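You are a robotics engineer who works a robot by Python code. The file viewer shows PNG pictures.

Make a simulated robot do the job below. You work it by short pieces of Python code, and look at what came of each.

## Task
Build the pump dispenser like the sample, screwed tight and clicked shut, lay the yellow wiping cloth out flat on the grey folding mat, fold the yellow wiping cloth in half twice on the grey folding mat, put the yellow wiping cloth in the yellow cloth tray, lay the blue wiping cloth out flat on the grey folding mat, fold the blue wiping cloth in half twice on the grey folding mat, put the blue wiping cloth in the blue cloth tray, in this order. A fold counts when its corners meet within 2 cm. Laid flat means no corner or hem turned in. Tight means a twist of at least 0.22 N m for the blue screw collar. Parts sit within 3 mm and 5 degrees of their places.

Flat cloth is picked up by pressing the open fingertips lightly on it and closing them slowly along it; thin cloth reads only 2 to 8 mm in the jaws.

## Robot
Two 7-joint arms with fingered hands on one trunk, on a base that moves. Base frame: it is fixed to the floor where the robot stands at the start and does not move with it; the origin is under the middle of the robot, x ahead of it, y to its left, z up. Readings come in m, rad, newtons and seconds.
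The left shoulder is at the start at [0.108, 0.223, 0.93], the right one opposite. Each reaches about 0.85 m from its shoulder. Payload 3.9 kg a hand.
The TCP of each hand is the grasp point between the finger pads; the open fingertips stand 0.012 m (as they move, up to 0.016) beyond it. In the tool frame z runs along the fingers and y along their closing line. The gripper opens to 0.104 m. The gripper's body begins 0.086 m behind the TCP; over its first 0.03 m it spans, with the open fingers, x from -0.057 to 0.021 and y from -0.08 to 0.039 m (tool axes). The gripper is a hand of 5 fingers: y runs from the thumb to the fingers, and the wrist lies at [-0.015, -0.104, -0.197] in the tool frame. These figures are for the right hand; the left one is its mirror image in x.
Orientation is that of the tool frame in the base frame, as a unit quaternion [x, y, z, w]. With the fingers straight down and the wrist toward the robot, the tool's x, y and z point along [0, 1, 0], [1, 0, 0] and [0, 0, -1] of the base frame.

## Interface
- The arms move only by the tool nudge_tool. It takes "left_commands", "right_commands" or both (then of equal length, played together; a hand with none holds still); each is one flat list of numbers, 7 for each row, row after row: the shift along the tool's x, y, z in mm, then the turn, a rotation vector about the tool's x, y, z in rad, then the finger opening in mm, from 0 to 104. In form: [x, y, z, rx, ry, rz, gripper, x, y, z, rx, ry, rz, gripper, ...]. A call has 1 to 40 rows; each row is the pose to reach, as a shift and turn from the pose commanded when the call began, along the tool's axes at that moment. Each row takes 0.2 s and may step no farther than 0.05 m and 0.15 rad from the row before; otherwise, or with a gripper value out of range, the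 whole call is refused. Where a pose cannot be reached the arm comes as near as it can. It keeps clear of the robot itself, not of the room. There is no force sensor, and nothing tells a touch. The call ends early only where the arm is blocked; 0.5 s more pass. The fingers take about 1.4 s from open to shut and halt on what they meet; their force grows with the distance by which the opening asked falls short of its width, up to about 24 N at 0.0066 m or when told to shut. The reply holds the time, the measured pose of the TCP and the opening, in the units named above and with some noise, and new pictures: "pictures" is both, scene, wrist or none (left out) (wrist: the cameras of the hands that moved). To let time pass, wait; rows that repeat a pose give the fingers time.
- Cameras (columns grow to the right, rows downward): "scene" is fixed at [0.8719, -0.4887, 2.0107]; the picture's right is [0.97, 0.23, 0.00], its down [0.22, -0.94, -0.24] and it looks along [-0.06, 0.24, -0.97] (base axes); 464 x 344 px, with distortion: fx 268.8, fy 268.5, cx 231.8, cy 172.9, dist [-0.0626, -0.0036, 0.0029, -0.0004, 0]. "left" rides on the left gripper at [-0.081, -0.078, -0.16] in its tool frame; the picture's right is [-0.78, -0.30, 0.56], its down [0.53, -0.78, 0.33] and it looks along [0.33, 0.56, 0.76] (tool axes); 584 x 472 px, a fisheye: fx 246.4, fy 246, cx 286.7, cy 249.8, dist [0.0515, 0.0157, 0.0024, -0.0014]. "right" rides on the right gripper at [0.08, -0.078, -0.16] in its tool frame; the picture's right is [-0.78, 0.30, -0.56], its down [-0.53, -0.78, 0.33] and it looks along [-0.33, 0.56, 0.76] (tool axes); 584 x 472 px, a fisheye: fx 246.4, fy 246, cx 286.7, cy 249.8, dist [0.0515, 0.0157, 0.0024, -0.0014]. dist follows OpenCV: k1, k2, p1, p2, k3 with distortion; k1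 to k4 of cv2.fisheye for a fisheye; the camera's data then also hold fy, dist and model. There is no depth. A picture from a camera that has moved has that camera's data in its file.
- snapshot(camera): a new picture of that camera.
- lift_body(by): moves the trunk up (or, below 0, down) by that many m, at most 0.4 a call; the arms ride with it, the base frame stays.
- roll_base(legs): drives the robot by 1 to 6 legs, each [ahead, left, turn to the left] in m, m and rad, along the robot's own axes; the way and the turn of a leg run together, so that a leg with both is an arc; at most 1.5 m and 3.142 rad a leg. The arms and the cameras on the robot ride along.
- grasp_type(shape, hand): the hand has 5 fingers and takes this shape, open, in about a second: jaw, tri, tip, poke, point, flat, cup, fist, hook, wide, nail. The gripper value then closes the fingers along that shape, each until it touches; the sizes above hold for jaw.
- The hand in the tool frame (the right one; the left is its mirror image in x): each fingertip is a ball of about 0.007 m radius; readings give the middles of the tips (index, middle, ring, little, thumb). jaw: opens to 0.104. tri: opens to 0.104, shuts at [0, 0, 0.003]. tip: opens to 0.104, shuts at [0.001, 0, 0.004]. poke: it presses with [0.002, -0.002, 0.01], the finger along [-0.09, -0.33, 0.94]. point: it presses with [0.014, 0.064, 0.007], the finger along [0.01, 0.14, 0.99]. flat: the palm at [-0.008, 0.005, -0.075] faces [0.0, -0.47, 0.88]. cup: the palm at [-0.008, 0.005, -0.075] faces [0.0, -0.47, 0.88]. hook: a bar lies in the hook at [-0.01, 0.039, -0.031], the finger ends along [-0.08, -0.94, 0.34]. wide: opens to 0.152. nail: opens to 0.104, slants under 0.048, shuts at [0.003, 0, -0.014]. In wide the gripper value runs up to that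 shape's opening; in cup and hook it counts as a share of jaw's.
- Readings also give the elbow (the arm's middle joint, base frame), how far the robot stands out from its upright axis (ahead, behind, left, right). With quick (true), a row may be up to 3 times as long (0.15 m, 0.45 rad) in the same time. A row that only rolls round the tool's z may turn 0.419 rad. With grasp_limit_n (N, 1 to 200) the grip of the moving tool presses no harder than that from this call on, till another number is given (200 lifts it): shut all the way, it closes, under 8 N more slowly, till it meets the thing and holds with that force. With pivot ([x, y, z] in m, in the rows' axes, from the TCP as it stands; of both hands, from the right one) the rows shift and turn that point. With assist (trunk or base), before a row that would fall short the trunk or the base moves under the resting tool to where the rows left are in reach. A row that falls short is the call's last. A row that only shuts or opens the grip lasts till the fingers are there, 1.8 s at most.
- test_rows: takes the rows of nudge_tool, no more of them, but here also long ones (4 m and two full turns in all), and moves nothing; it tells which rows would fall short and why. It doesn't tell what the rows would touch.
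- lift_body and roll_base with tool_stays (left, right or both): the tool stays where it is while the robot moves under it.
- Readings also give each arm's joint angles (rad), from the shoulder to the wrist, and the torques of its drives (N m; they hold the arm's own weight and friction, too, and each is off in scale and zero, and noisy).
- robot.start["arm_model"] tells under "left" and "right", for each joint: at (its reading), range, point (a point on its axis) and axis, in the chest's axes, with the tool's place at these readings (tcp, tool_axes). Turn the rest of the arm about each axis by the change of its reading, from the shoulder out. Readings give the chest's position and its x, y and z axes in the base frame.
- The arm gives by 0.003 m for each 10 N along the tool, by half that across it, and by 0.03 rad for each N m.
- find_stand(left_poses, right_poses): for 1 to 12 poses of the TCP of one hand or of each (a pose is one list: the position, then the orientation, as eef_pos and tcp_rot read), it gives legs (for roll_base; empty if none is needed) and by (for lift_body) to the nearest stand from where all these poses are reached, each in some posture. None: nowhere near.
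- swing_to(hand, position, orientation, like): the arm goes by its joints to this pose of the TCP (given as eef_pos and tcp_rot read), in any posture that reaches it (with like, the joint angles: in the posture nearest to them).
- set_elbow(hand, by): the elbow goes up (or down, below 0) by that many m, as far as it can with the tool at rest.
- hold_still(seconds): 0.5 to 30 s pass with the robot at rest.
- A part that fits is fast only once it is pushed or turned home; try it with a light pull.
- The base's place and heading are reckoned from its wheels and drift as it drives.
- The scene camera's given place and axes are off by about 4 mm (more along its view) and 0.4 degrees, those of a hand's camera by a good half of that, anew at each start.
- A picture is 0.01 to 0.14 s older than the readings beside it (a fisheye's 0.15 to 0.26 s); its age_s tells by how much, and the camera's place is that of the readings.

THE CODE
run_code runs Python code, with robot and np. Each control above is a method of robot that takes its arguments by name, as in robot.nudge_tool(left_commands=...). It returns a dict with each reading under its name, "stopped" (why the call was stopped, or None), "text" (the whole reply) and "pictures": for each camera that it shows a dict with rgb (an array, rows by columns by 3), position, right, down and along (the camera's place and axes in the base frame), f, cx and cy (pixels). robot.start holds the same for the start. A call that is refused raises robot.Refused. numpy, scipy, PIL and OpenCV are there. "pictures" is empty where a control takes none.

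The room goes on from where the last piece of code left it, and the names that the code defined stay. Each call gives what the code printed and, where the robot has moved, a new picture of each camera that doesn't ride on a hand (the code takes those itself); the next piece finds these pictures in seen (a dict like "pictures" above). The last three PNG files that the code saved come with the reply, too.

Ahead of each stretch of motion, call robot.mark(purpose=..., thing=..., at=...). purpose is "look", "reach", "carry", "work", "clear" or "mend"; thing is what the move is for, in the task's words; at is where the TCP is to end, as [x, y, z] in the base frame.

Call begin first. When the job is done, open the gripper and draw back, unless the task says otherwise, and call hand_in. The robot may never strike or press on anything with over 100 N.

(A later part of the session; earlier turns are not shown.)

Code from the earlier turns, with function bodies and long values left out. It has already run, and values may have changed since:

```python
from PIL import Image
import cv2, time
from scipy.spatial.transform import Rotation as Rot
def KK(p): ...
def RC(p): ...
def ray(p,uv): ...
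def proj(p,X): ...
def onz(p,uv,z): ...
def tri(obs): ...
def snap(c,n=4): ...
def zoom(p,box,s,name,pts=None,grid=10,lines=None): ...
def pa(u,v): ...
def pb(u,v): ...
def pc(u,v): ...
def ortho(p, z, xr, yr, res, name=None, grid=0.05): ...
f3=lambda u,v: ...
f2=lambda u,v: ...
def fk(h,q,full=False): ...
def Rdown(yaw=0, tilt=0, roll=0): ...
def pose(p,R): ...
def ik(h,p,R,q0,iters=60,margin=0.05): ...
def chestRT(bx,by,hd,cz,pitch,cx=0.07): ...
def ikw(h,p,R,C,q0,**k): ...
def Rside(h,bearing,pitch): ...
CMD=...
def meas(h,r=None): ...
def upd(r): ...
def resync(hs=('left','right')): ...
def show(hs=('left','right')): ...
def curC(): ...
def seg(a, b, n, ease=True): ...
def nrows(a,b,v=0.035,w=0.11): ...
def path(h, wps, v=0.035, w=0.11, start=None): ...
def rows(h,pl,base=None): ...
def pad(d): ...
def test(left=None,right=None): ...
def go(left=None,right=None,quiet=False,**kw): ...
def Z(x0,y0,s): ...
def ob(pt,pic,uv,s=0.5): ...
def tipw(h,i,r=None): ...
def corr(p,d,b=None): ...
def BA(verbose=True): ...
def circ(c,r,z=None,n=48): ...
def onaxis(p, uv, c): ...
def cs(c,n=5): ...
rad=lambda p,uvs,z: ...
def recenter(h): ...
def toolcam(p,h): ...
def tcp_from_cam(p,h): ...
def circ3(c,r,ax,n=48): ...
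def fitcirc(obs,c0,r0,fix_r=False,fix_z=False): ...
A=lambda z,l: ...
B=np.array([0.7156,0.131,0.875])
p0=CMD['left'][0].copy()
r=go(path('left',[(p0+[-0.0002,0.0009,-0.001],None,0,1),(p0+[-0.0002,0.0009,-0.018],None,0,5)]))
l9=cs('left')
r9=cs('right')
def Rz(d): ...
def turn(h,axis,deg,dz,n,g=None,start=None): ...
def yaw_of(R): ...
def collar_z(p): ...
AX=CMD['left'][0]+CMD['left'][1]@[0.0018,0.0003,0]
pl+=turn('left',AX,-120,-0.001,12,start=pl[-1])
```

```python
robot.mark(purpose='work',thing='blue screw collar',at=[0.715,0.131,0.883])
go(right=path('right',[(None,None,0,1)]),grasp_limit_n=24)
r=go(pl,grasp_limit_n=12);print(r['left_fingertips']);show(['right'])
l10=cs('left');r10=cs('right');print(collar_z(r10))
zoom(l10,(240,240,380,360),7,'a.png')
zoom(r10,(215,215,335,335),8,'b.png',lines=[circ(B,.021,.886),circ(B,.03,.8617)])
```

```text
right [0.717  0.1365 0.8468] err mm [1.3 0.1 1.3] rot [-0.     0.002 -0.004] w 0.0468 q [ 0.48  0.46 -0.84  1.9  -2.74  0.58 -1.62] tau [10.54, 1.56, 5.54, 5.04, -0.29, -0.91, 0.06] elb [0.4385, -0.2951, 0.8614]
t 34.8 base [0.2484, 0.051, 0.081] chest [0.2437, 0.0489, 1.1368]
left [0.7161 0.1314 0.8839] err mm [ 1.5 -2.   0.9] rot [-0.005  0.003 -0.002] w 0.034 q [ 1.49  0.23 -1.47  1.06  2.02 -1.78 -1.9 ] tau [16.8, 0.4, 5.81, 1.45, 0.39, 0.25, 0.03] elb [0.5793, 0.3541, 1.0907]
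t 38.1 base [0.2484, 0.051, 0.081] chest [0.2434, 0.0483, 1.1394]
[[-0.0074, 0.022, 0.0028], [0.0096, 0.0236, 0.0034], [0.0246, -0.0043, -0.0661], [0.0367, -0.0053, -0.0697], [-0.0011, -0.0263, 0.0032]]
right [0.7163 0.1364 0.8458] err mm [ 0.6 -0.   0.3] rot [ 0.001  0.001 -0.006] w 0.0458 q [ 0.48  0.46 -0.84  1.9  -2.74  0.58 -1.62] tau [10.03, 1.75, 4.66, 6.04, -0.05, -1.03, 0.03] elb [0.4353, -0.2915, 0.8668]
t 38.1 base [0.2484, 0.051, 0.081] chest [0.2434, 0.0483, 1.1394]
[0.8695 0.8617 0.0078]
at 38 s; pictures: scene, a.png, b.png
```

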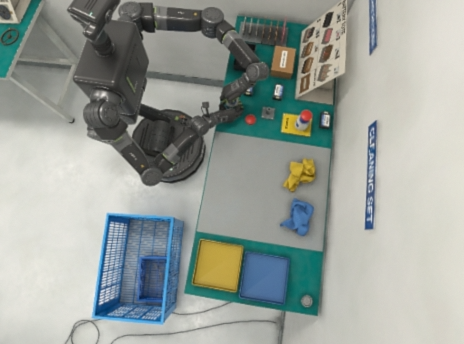

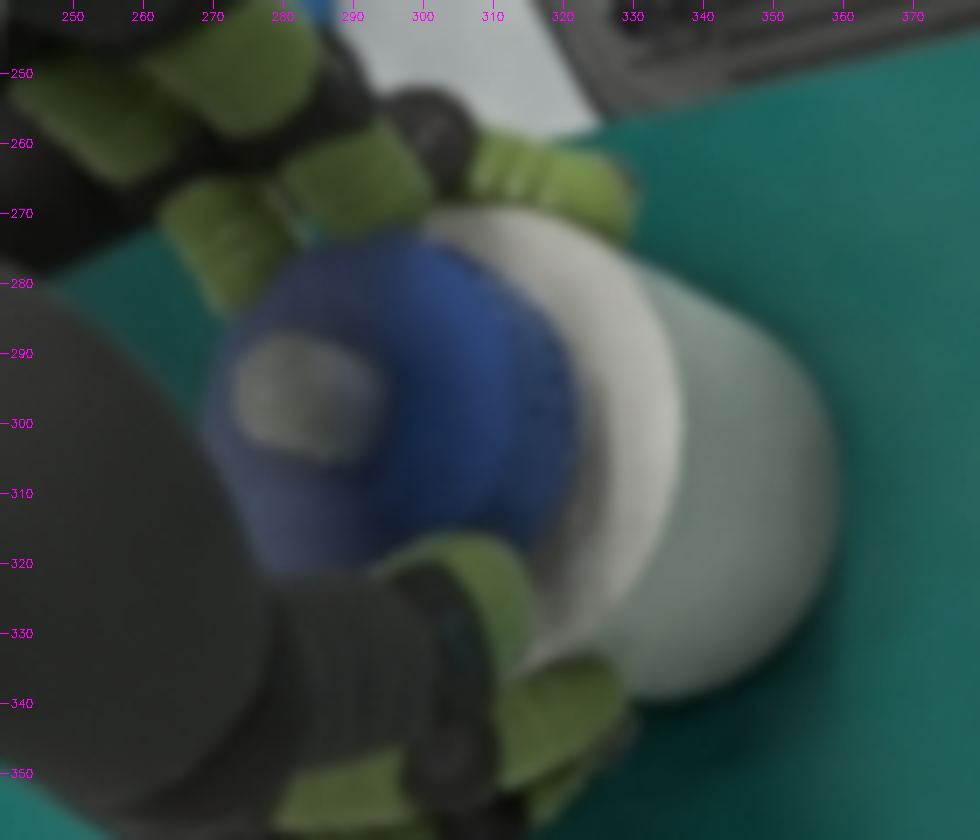

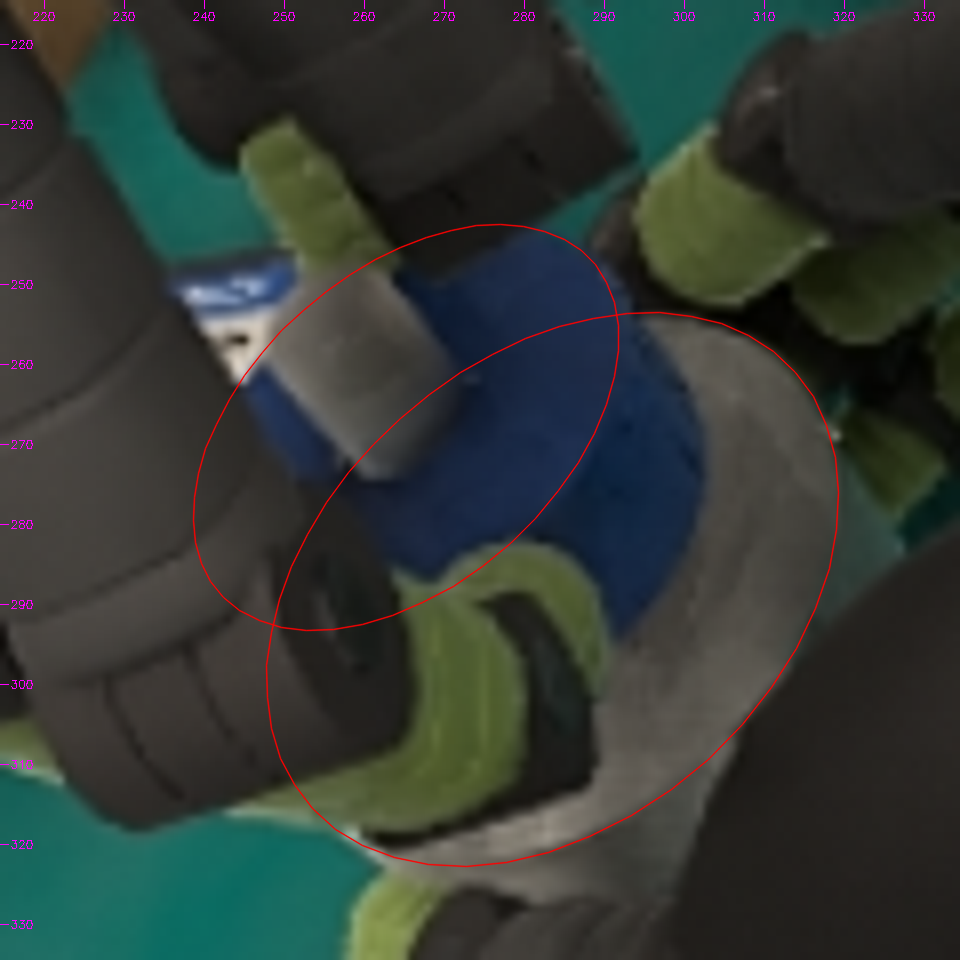

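```python
def regrip(z,deg=120):
    pl=path('left',[(None,None,50,1)]);s=pl[-1]
    back=turn('left',AX,deg,z-s[0][2],7,start=s)
    r=go(pl+back+[(back[-1][0],back[-1][1],0)],quiet=True);print('regrip w',r['left_width'],r['left_fingertips'][0],r['left_fingertips'][4]);show(['left'])
    p=cs('right',3);print('collar',collar_z(p));return p
ra=regrip(0.8835)
pl=turn('left',AX,-120,-0.0015,12)
r=go(pl);print(r['left_fingertips']);show(['right'])
l10=cs('left');r10=cs('right');print(collar_z(r10))
zoom(ra,(215,215,335,345),8,'a.png',lines=[circ(B,.021,.886),circ(B,.03,.8617)])
zoom(r10,(215,215,335,345),8,'b.png',lines=[circ(B,.021,.886),circ(B,.03,.8617)])
```

```text
regrip w 0.0336 [-0.0094, 0.0236, 0.0046] [0.0004, -0.0246, 0.0025]
left [0.7136 0.1291 0.8823] err mm [-0.2 -1.2 -1.2] rot [ 0.    -0.004  0.002] w 0.0336 q [ 1.46  0.66 -1.55  1.96  0.99 -1.03  0.74] tau [14.55, 1.33, 7.32, 1.73, -0.31, 0.51, 0.08] elb [0.5158, 0.479, 1.09]
t 42.5 base [0.2484, 0.051, 0.081] chest [0.2431, 0.0498, 1.1408]
collar [0.8682 0.8603 0.0079]
left [0.7144 0.1321 0.8816] err mm [-0.2 -1.3 -0.4] rot [-0.004  0.005 -0.002] w 0.0333 q [ 1.48  0.22 -1.45  1.05  2.   -1.8  -1.9 ] tau [17.39, -0.88, 5.19, 2.02, 0.53, 0.21, 0.05] elb [0.5782, 0.3578, 1.088]
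t 45.4 base [0.2484, 0.051, 0.081] chest [0.2435, 0.0492, 1.1377]
[[-0.008, 0.0232, 0.0037], [0.0088, 0.0242, 0.0047], [0.0252, -0.0037, -0.0645], [0.0374, -0.0066, -0.0706], [-0.001, -0.0265, 0.0027]]
right [0.7155 0.1361 0.8469] err mm [-0.2 -0.3  1.4] rot [ 0.001  0.001 -0.006] w 0.0448 q [ 0.48  0.46 -0.84  1.9  -2.74  0.58 -1.62] tau [10.47, 1.48, 4.79, 5.64, -0.09, -1.04, -0.01] elb [0.4372, -0.2923, 0.8663]
t 45.4 base [0.2484, 0.051, 0.081] chest [0.2435, 0.0492, 1.1377]
[0.8656 0.8605 0.0051]
at 45 s; pictures: scene, a.png, b.png
```

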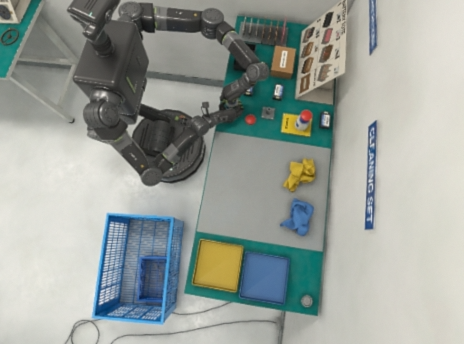

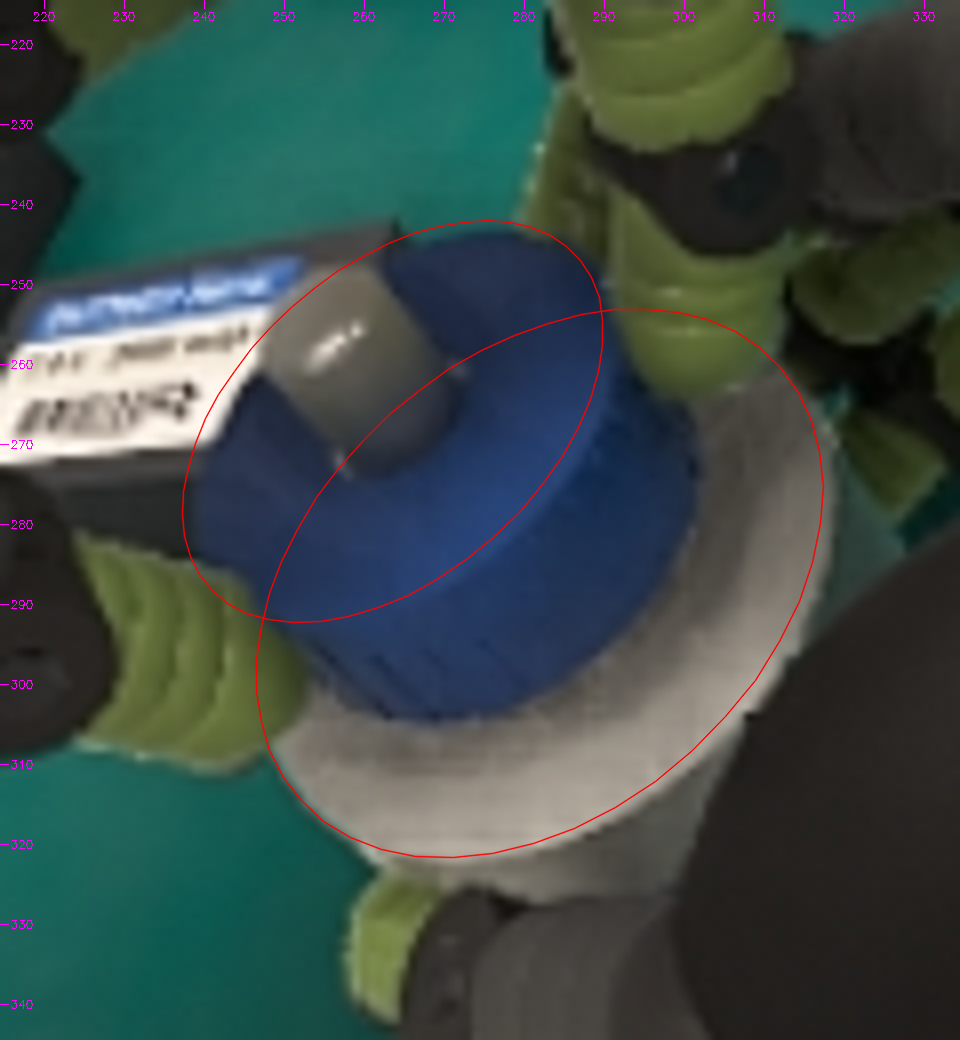

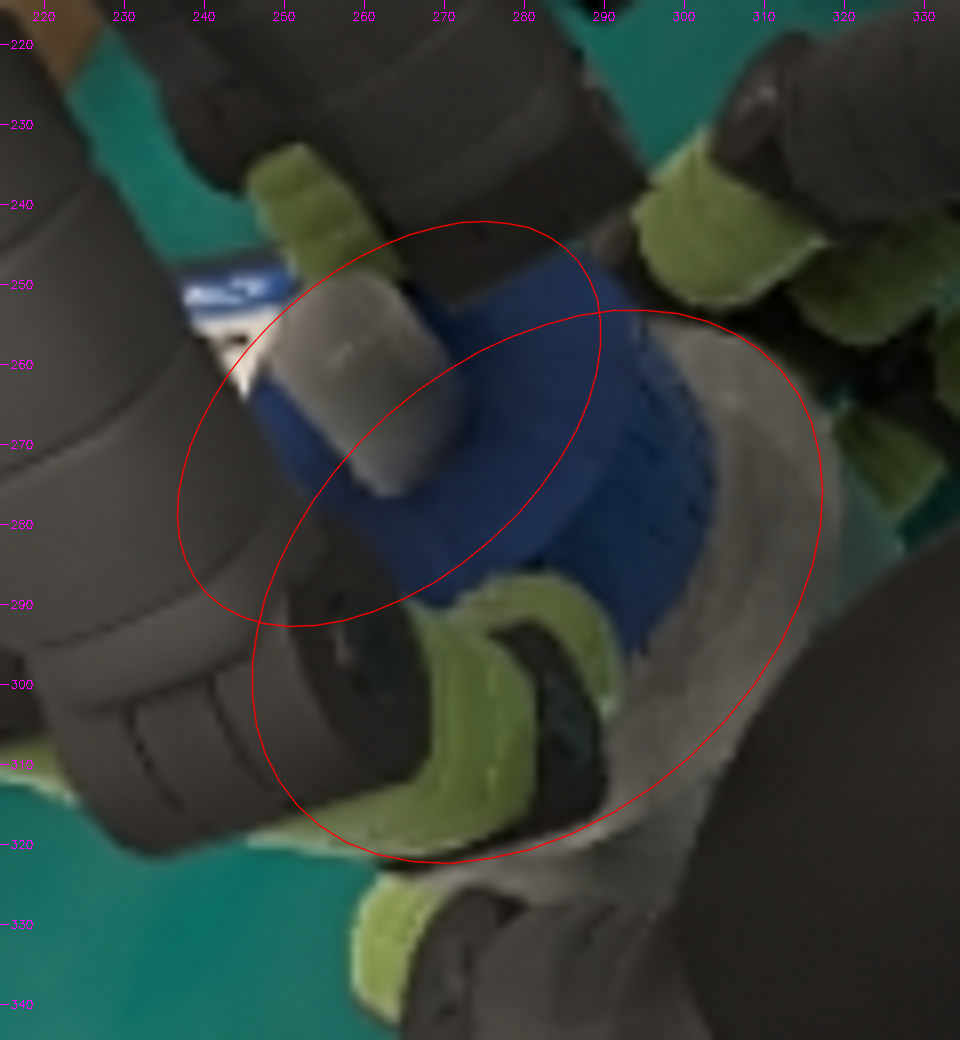

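```python
ra=regrip(0.882)
print(collar_z(ra))
hist=[]
def part(deg,dz,n):
    r=go(turn('left',AX,deg,dz,n),quiet=True);p,R=meas('left');pr_,Rr=meas('right')
    print('yaw %.1f'%yaw_of(CMD['left'][1]),'lag',np.round(Rot.from_matrix(R@CMD['left'][1].T).as_rotvec(),4),'tauL',r['left_joint torques'][3:],'tauR',r['right_joint torques'][3:],'rotR',np.round(Rot.from_matrix(Rr@CMD['right'][1].T).as_rotvec(),4))
    print('   tips',[r['left_fingertips'][i] for i in (0,1,4)],r['right_fingertips'][0],r['right_fingertips'][4])
    a,b=cs('left',3),cs('right',3);hist.append((a,b));print('   collar',collar_z(b));return r
r=part(-45,-0.0006,5)
zoom(ra,(215,215,335,345),8,'a.png',lines=[circ(B,.03,.8617)])
zoom(hist[-1][1],(215,215,335,345),8,'b.png',lines=[circ(B,.03,.8617)])
```

```text
regrip w 0.0349 [-0.0087, 0.0241, 0.0041] [0.0005, -0.0261, 0.0031]
left [0.7144 0.1311 0.8818] err mm [ 0.6  0.8 -0.2] rot [-0.004 -0.002 -0.001] w 0.0349 q [ 1.49  0.66 -1.58  1.96  1.   -1.    0.75] tau [13.92, 0.55, 7.1, 1.84, -0.32, 0.73, 0.09] elb [0.5164, 0.4795, 1.0985]
t 49.4 base [0.2484, 0.051, 0.081] chest [0.2426, 0.0488, 1.1397]
collar [0.8703 0.8638 0.0065]
[0.8703 0.8638 0.0065]
yaw -80.0 lag [-0.0002  0.002   0.0017] tauL [1.73, 0.67, 0.41, 0.1] tauR [5.13, -0.16, -0.93, 0.09] rotR [ 0.0007 -0.0009 -0.0039]
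   tips [[-0.0087, 0.0241, 0.0041], [0.0088, 0.0248, 0.0046], [0.0005, -0.0261, 0.0031]] [0.0051, 0.0305, 0.0032] [-0.0002, -0.0327, 0.004]
   collar [0.8695 0.8636 0.0059]
at 51 s; pictures: scene, a.png, b.png
```

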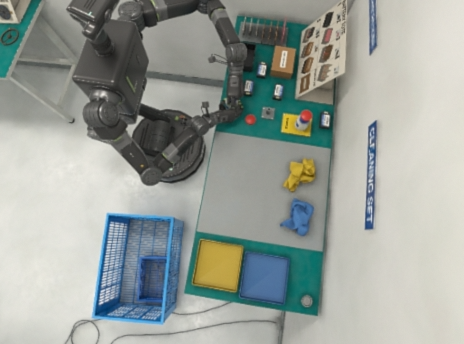

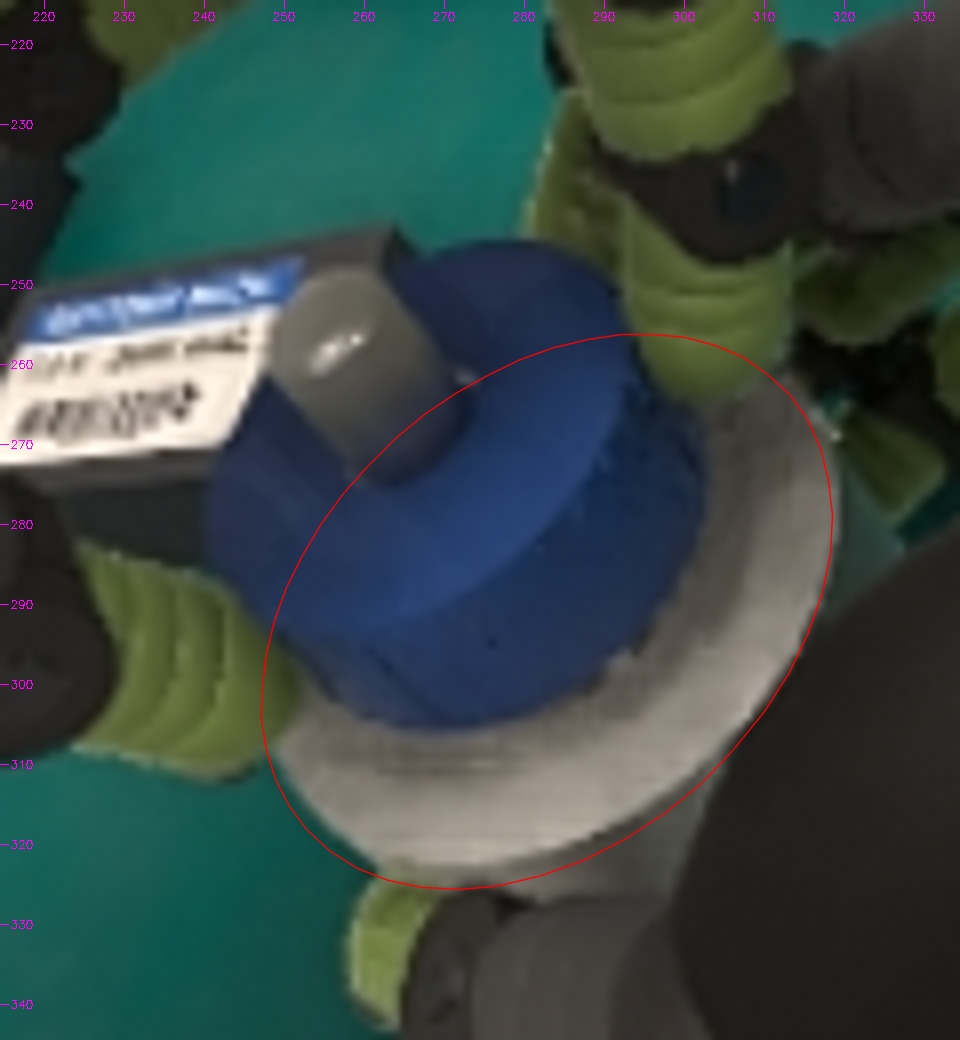

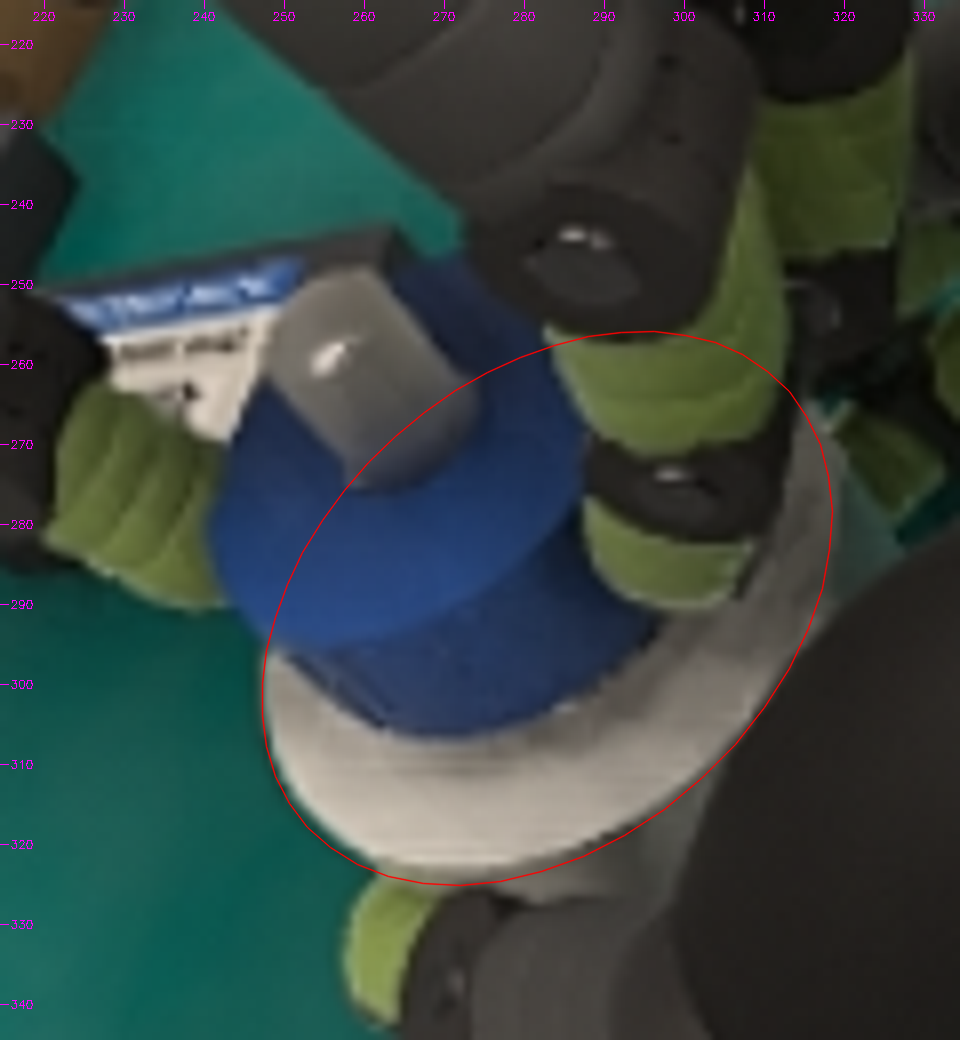

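```python
r=part(-75,-0.0009,8)
zoom(hist[-1][0],(240,240,380,360),7,'a.png')
zoom(hist[-1][1],(215,215,335,345),8,'b.png',lines=[circ(B,.03,.8617)])
```

```text
yaw -155.0 lag [-0.0001  0.0072 -0.0016] tauL [1.22, 0.49, -0.65, 0.14] tauR [5.07, -0.23, -0.83, 0.03] rotR [ 0.0007 -0.0009 -0.0039]
   tips [[-0.0087, 0.0241, 0.0041], [0.0087, 0.0246, 0.0043], [0.0005, -0.0261, 0.0031]] [0.0057, 0.03, 0.0049] [-0.0002, -0.0327, 0.004]
   collar [0.8679 0.8596 0.0083]
at 53 s; pictures: scene, a.png, b.png
```

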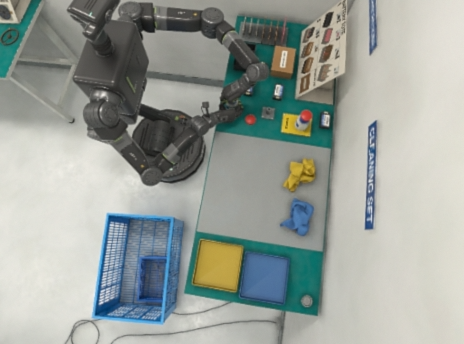

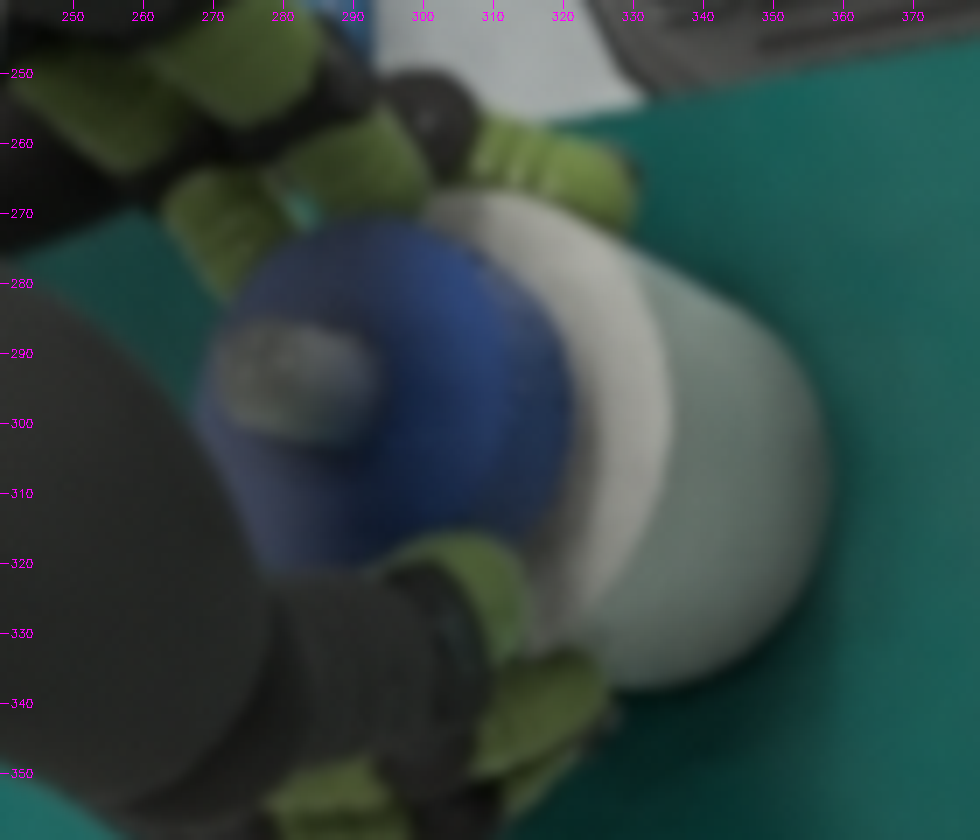

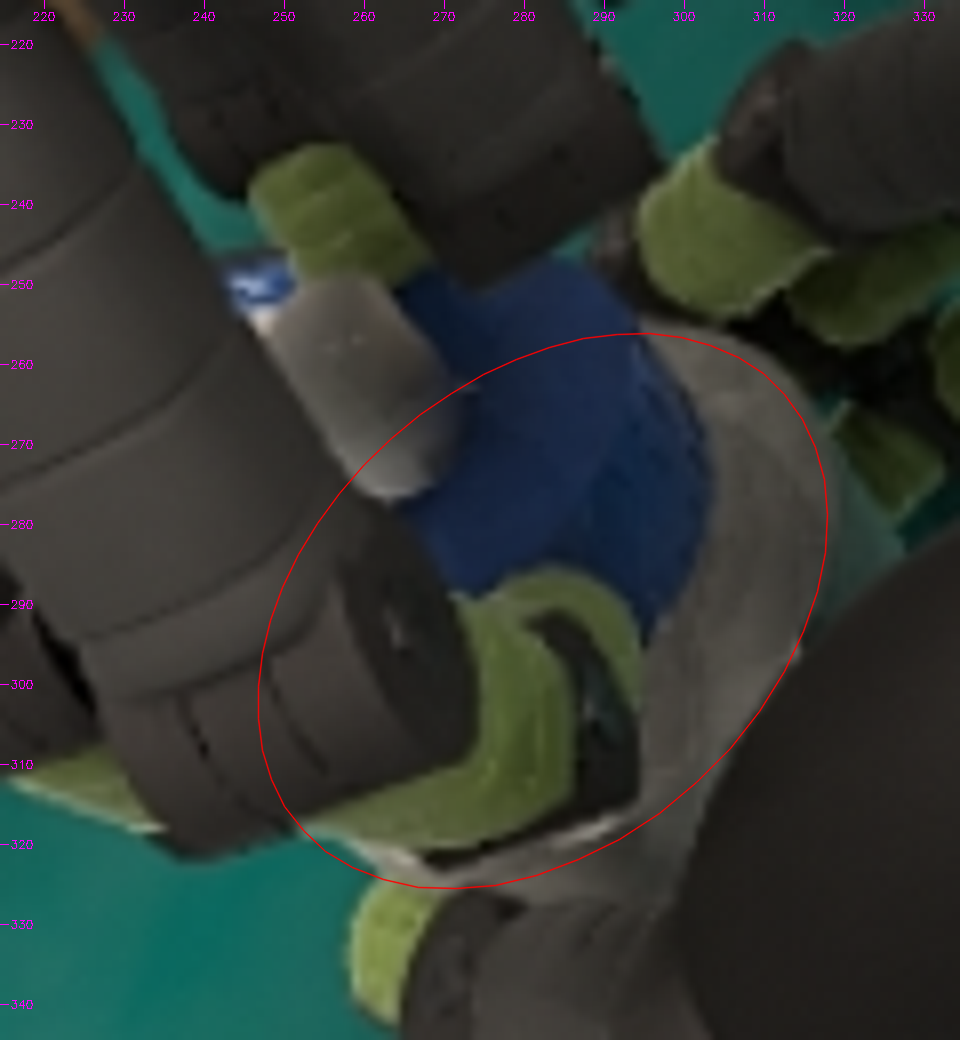

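```python
ra=regrip(0.881)
r=part(-35,-0.0002,4)
zoom(ra,(215,215,335,345),8,'a.png',lines=[circ(B,.03,.8617)])
zoom(hist[-1][1],(215,215,335,345),8,'b.png',lines=[circ(B,.03,.8617)])
```

```text
regrip w 0.0344 [-0.0083, 0.0242, 0.0042] [0.0003, -0.0252, 0.0032]
left [0.7147 0.1302 0.8795] err mm [ 0.9 -0.1 -1.5] rot [0.003 0.004 0.002] w 0.0344 q [ 1.49  0.66 -1.59  1.96  1.   -1.01  0.75] tau [14.61, 0.63, 7.6, 1.28, -0.41, 0.61, 0.03] elb [0.5176, 0.4805, 1.0979]
t 57.5 base [0.2484, 0.051, 0.081] chest [0.2428, 0.0487, 1.1396]
collar [0.8691 0.8637 0.0054]
yaw -70.0 lag [-0.0046  0.0032 -0.0013] tauL [1.84, 0.25, 0.81, 0.07] tauR [5.69, -0.21, -0.83, 0.05] rotR [-0.0012  0.0011 -0.0043]
   tips [[-0.0083, 0.0242, 0.0042], [0.0088, 0.0258, 0.0043], [0.0003, -0.0252, 0.0032]] [0.0057, 0.03, 0.0049] [-0.0008, -0.0329, 0.0027]
   collar [0.8689 0.8641 0.0048]
at 59 s; pictures: scene, a.png, b.png
```

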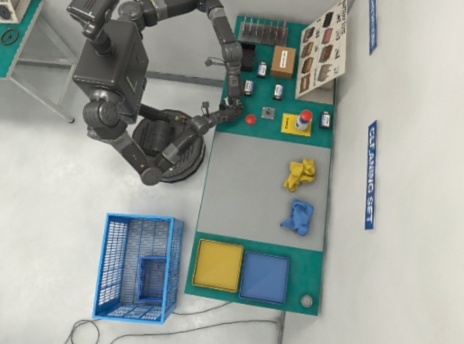

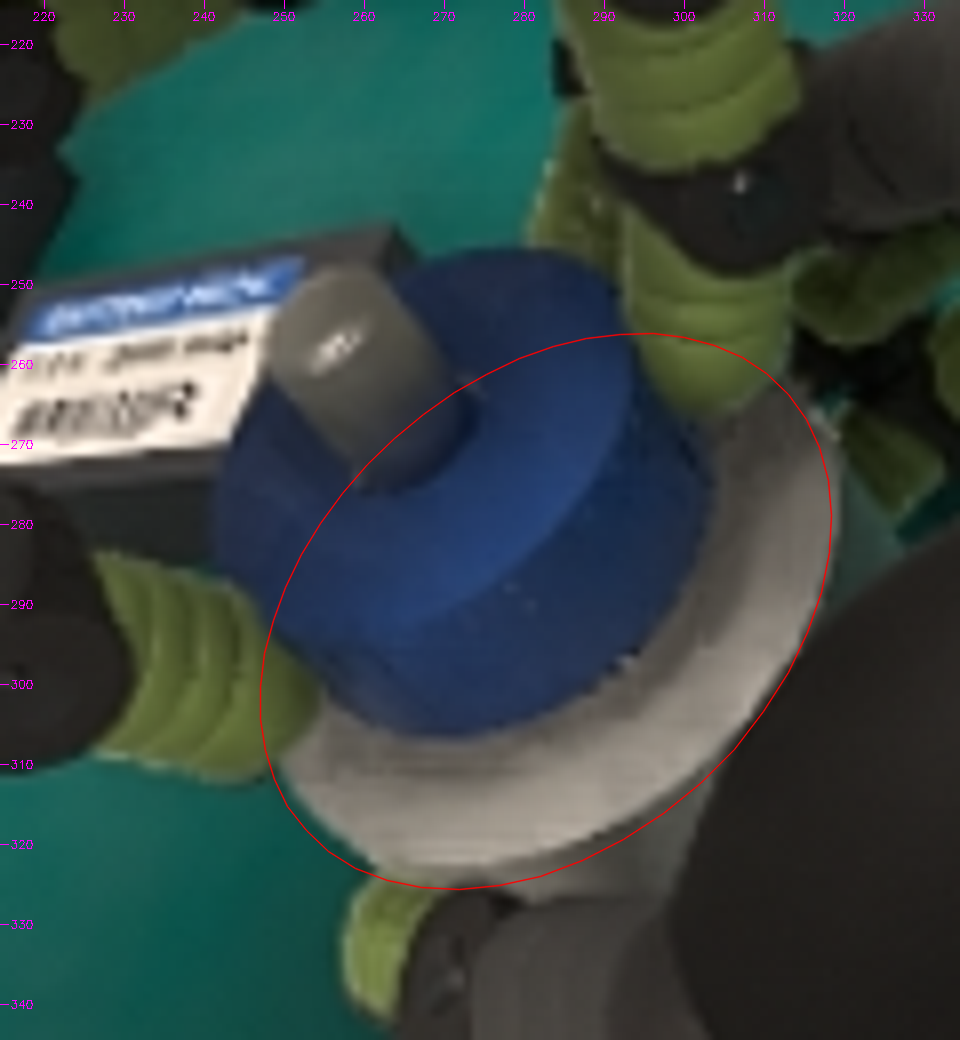

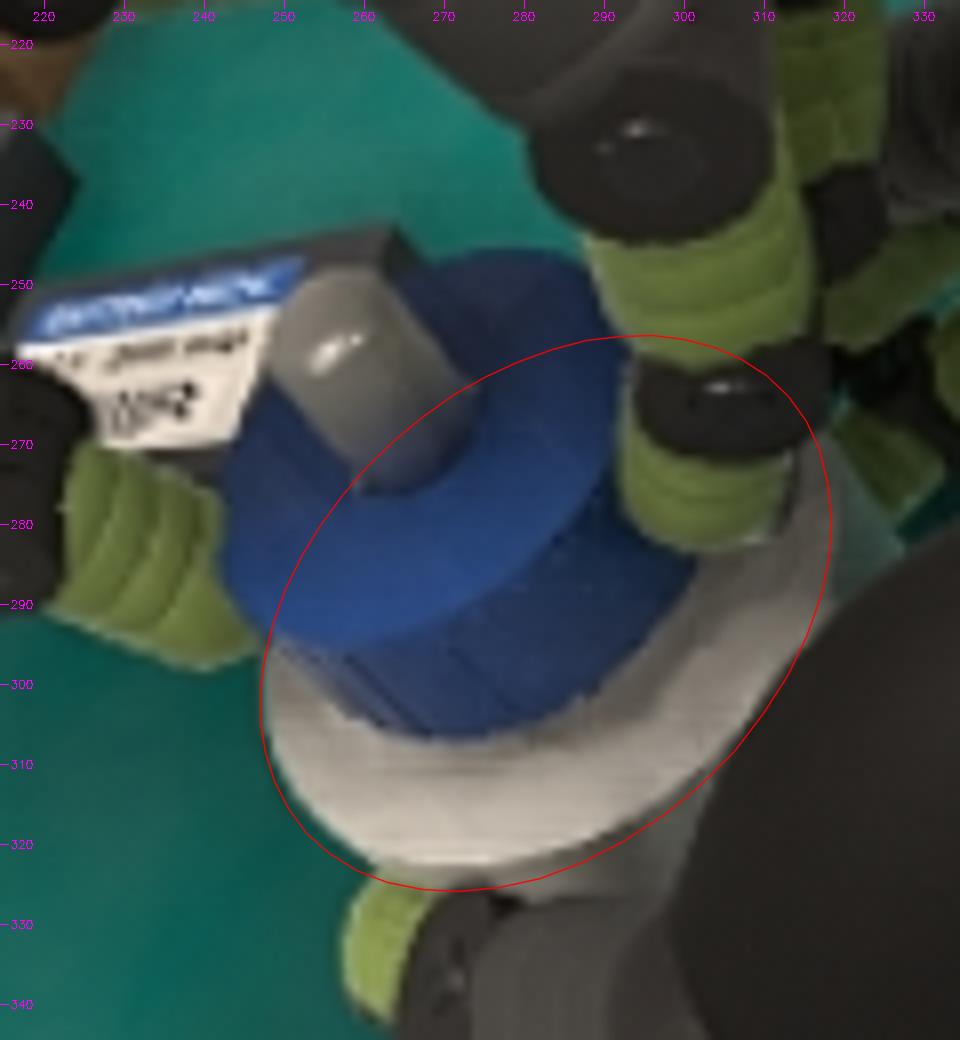

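```python
def lagz(): return Rot.from_matrix(meas('left')[1]@CMD['left'][1].T).as_rotvec()[2]
r=part(-45,-0.0003,5)
if lagz()<0.004 and abs(r['left_joint torques'][6]-0.07)<0.12: r=part(-40,-0.0003,4)
zoom(hist[-1][0],(240,240,380,360),7,'a.png')
zoom(hist[-1][1],(215,215,335,345),8,'b.png',lines=[circ(B,.03,.8617)])
```

```text
yaw -115.0 lag [-0.0054  0.0033 -0.0012] tauL [1.64, 0.56, -0.03, 0.13] tauR [4.88, -0.33, -0.88, 0.0] rotR [-0.0012  0.0026 -0.0067]
   tips [[-0.0083, 0.0242, 0.0042], [0.0088, 0.0258, 0.0043], [0.0003, -0.0252, 0.0032]] [0.0057, 0.03, 0.0049] [-0.0008, -0.0329, 0.0027]
   collar [0.867  0.8628 0.0042]
yaw -155.0 lag [0.0015 0.0061 0.0012] tauL [1.45, 0.33, -0.34, 0.14] tauR [5.06, -0.1, -0.75, 0.0] rotR [-0.0012  0.0011 -0.0043]
   tips [[-0.0083, 0.0242, 0.0042], [0.0088, 0.0258, 0.0043], [0.0003, -0.0252, 0.0032]] [0.0057, 0.03, 0.0049] [-0.0008, -0.0329, 0.0027]
   collar [0.8668 0.865  0.0018]
at 61 s; pictures: scene, a.png, b.png
```

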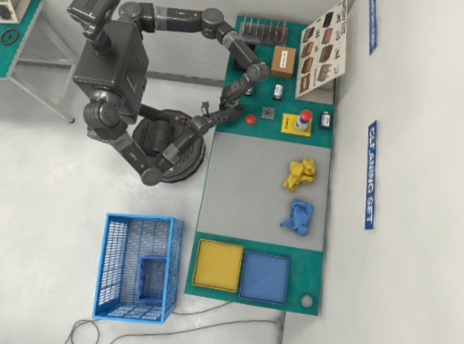

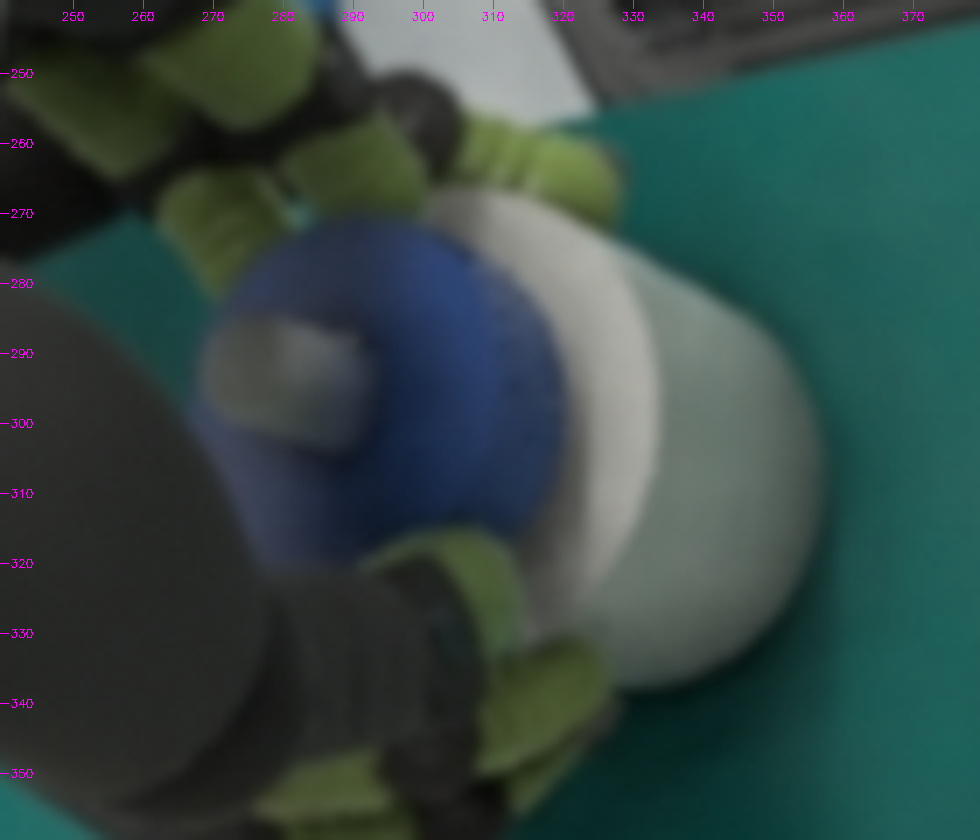

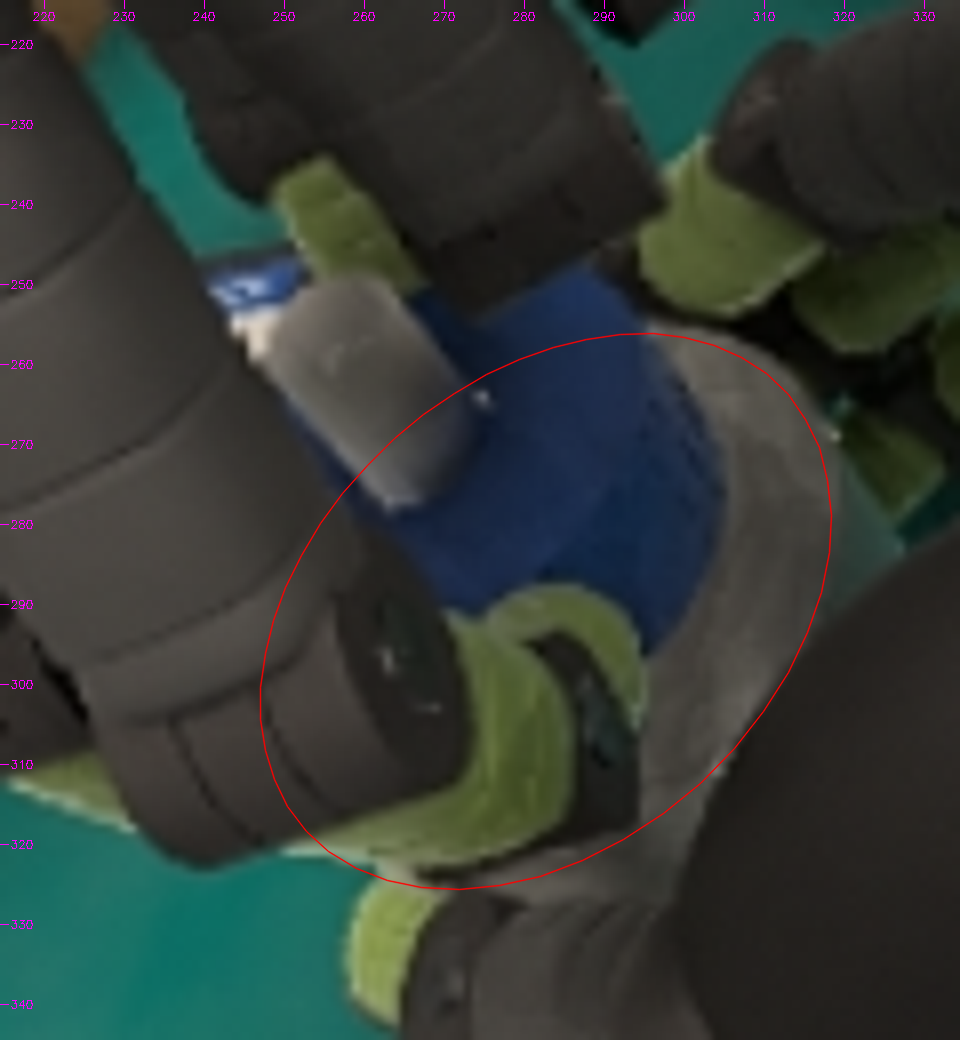

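```python
ra=regrip(0.880)
for k in range(3):
    r=part(-40,-0.0002,4)
    if lagz()>0.004 or abs(r['left_joint torques'][6]-0.08)>0.12: break
zoom(ra,(215,215,335,345),8,'a.png',lines=[circ(B,.03,.8617)])
zoom(hist[-1][1],(215,215,335,345),8,'b.png',lines=[circ(B,.03,.8617)])
```

```text
regrip w 0.0347 [-0.0096, 0.0248, 0.0038] [0.0003, -0.0252, 0.0032]
left [0.7151 0.1293 0.8789] err mm [ 1.3 -1.  -1.1] rot [-0.004 -0.     0.   ] w 0.0347 q [ 1.47  0.66 -1.55  1.96  1.   -1.03  0.74] tau [14.42, 0.66, 7.53, 1.5, -0.48, 0.72, 0.12] elb [0.5179, 0.4826, 1.0922]
t 65.8 base [0.2484, 0.051, 0.081] chest [0.2418, 0.0499, 1.1383]
collar [0.8652 0.8609 0.0043]
yaw -75.0 lag [0.002  0.0003 0.0011] tauL [1.44, 0.14, 0.65, 0.11] tauR [5.61, -0.1, -1.22, 0.0] rotR [-0.0012  0.0011 -0.0043]
   tips [[-0.0096, 0.0248, 0.0038], [0.0082, 0.0244, 0.0039], [0.0003, -0.0252, 0.0032]] [0.0057, 0.03, 0.0049] [-0.0006, -0.0319, 0.0028]
   collar [0.8658 0.8611 0.0047]
yaw -115.0 lag [-0.0089  0.0061 -0.0032] tauL [1.55, 0.63, -0.14, 0.12] tauR [5.4, -0.25, -0.91, 0.03] rotR [-0.0012  0.0011 -0.0043]
   tips [[-0.0088, 0.023, 0.0043], [0.0086, 0.0236, 0.0042], [0.0003, -0.0252, 0.0032]] [0.0057, 0.03, 0.0049] [0.001, -0.0313, 0.0025]
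   collar [0.8647 0.8606 0.0041]
yaw -155.0 lag [-0.0012  0.0055 -0.0016] tauL [0.84, 0.2, -0.66, 0.19] tauR [5.45, -0.15, -0.82, 0.07] rotR [-0.0012  0.0011 -0.0043]
   tips [[-0.0088, 0.023, 0.0043], [0.0086, 0.0236, 0.0042], [0.0003, -0.0252, 0.0032]] [0.0057, 0.03, 0.0049] [0.001, -0.0313, 0.0025]
   collar [0.8643 0.8639 0.0004]
at 70 s; pictures: scene, a.png, b.png
```

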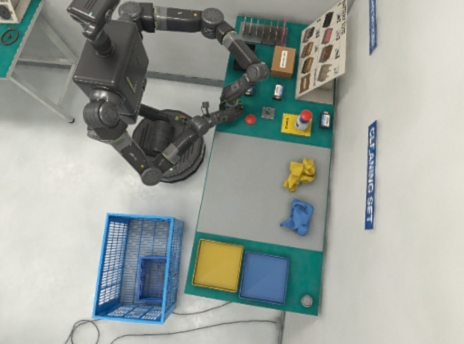

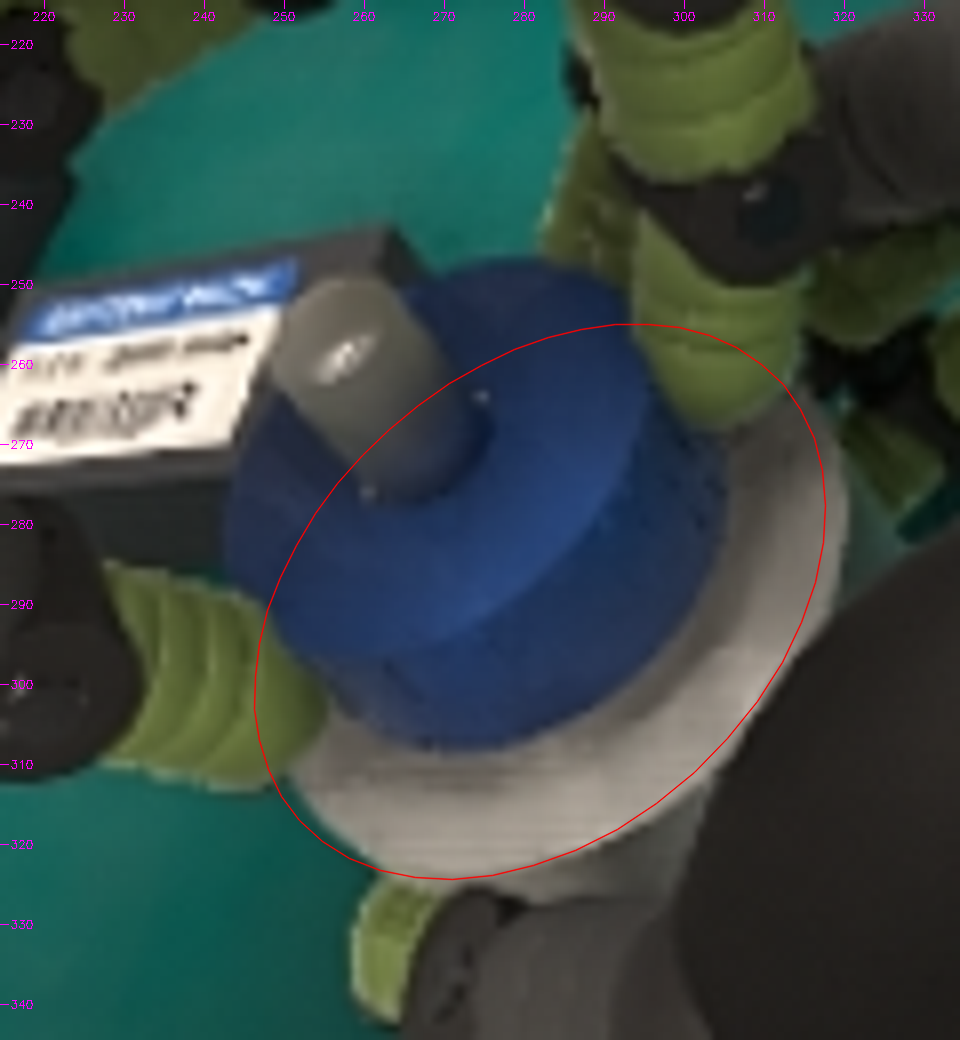

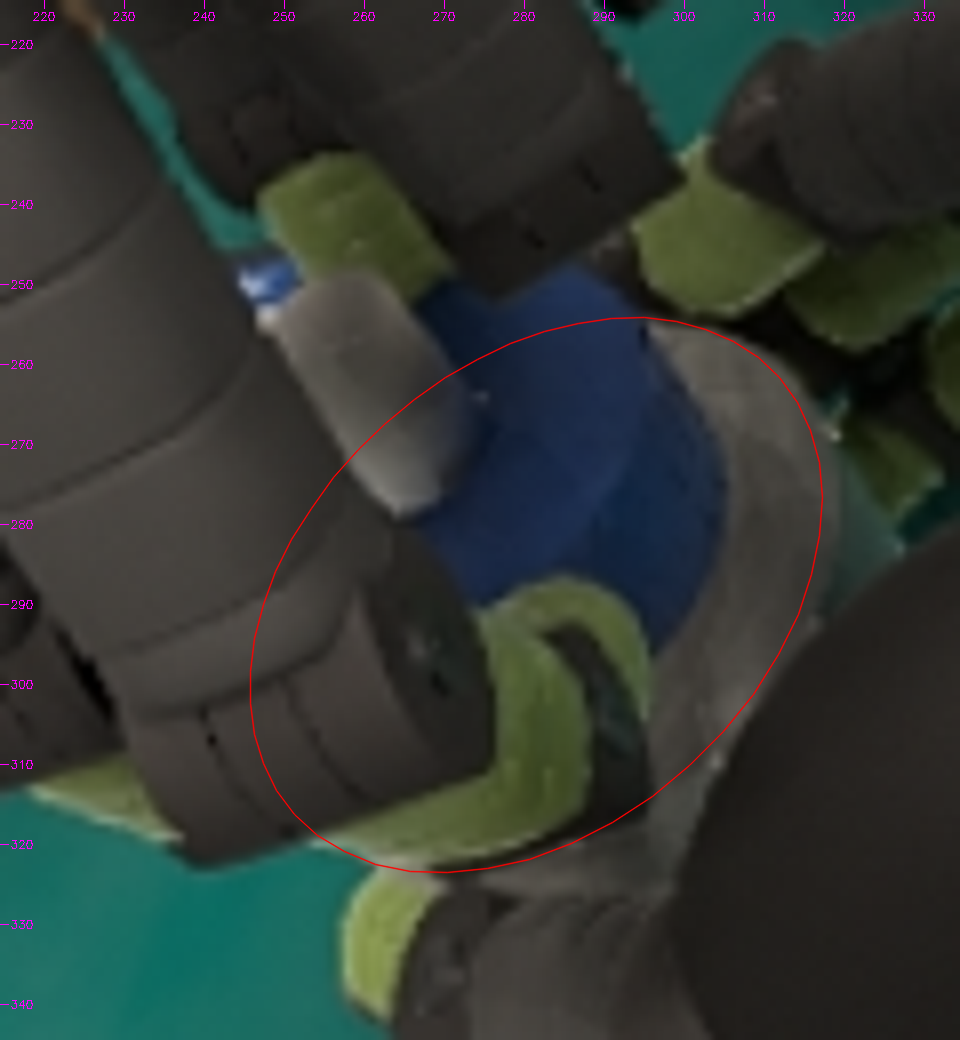

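```python
rs=cs('right',10)
o=[]
for i in (-7,-6,-3,-2):
    o.append(zoom(hist[i][0],(260,245,380,365),5,None))
Image.fromarray(np.vstack([np.hstack(o[:2]),np.hstack(o[2:])])).save('a.png')
c=[1.063,0.1085]
zoom(rs,(322,58,392,142),12,'b.png')
zoom(rs,(322,58,392,142),12,'c.png',lines=[circ(c,.03,.8657),circ(c,.021,.8697),circ(c,.021,.8857),circ(c,.025,.915),circ(c,.03,.807)])
```

```text
at 70 s; pictures: a.png, b.png, c.png
```

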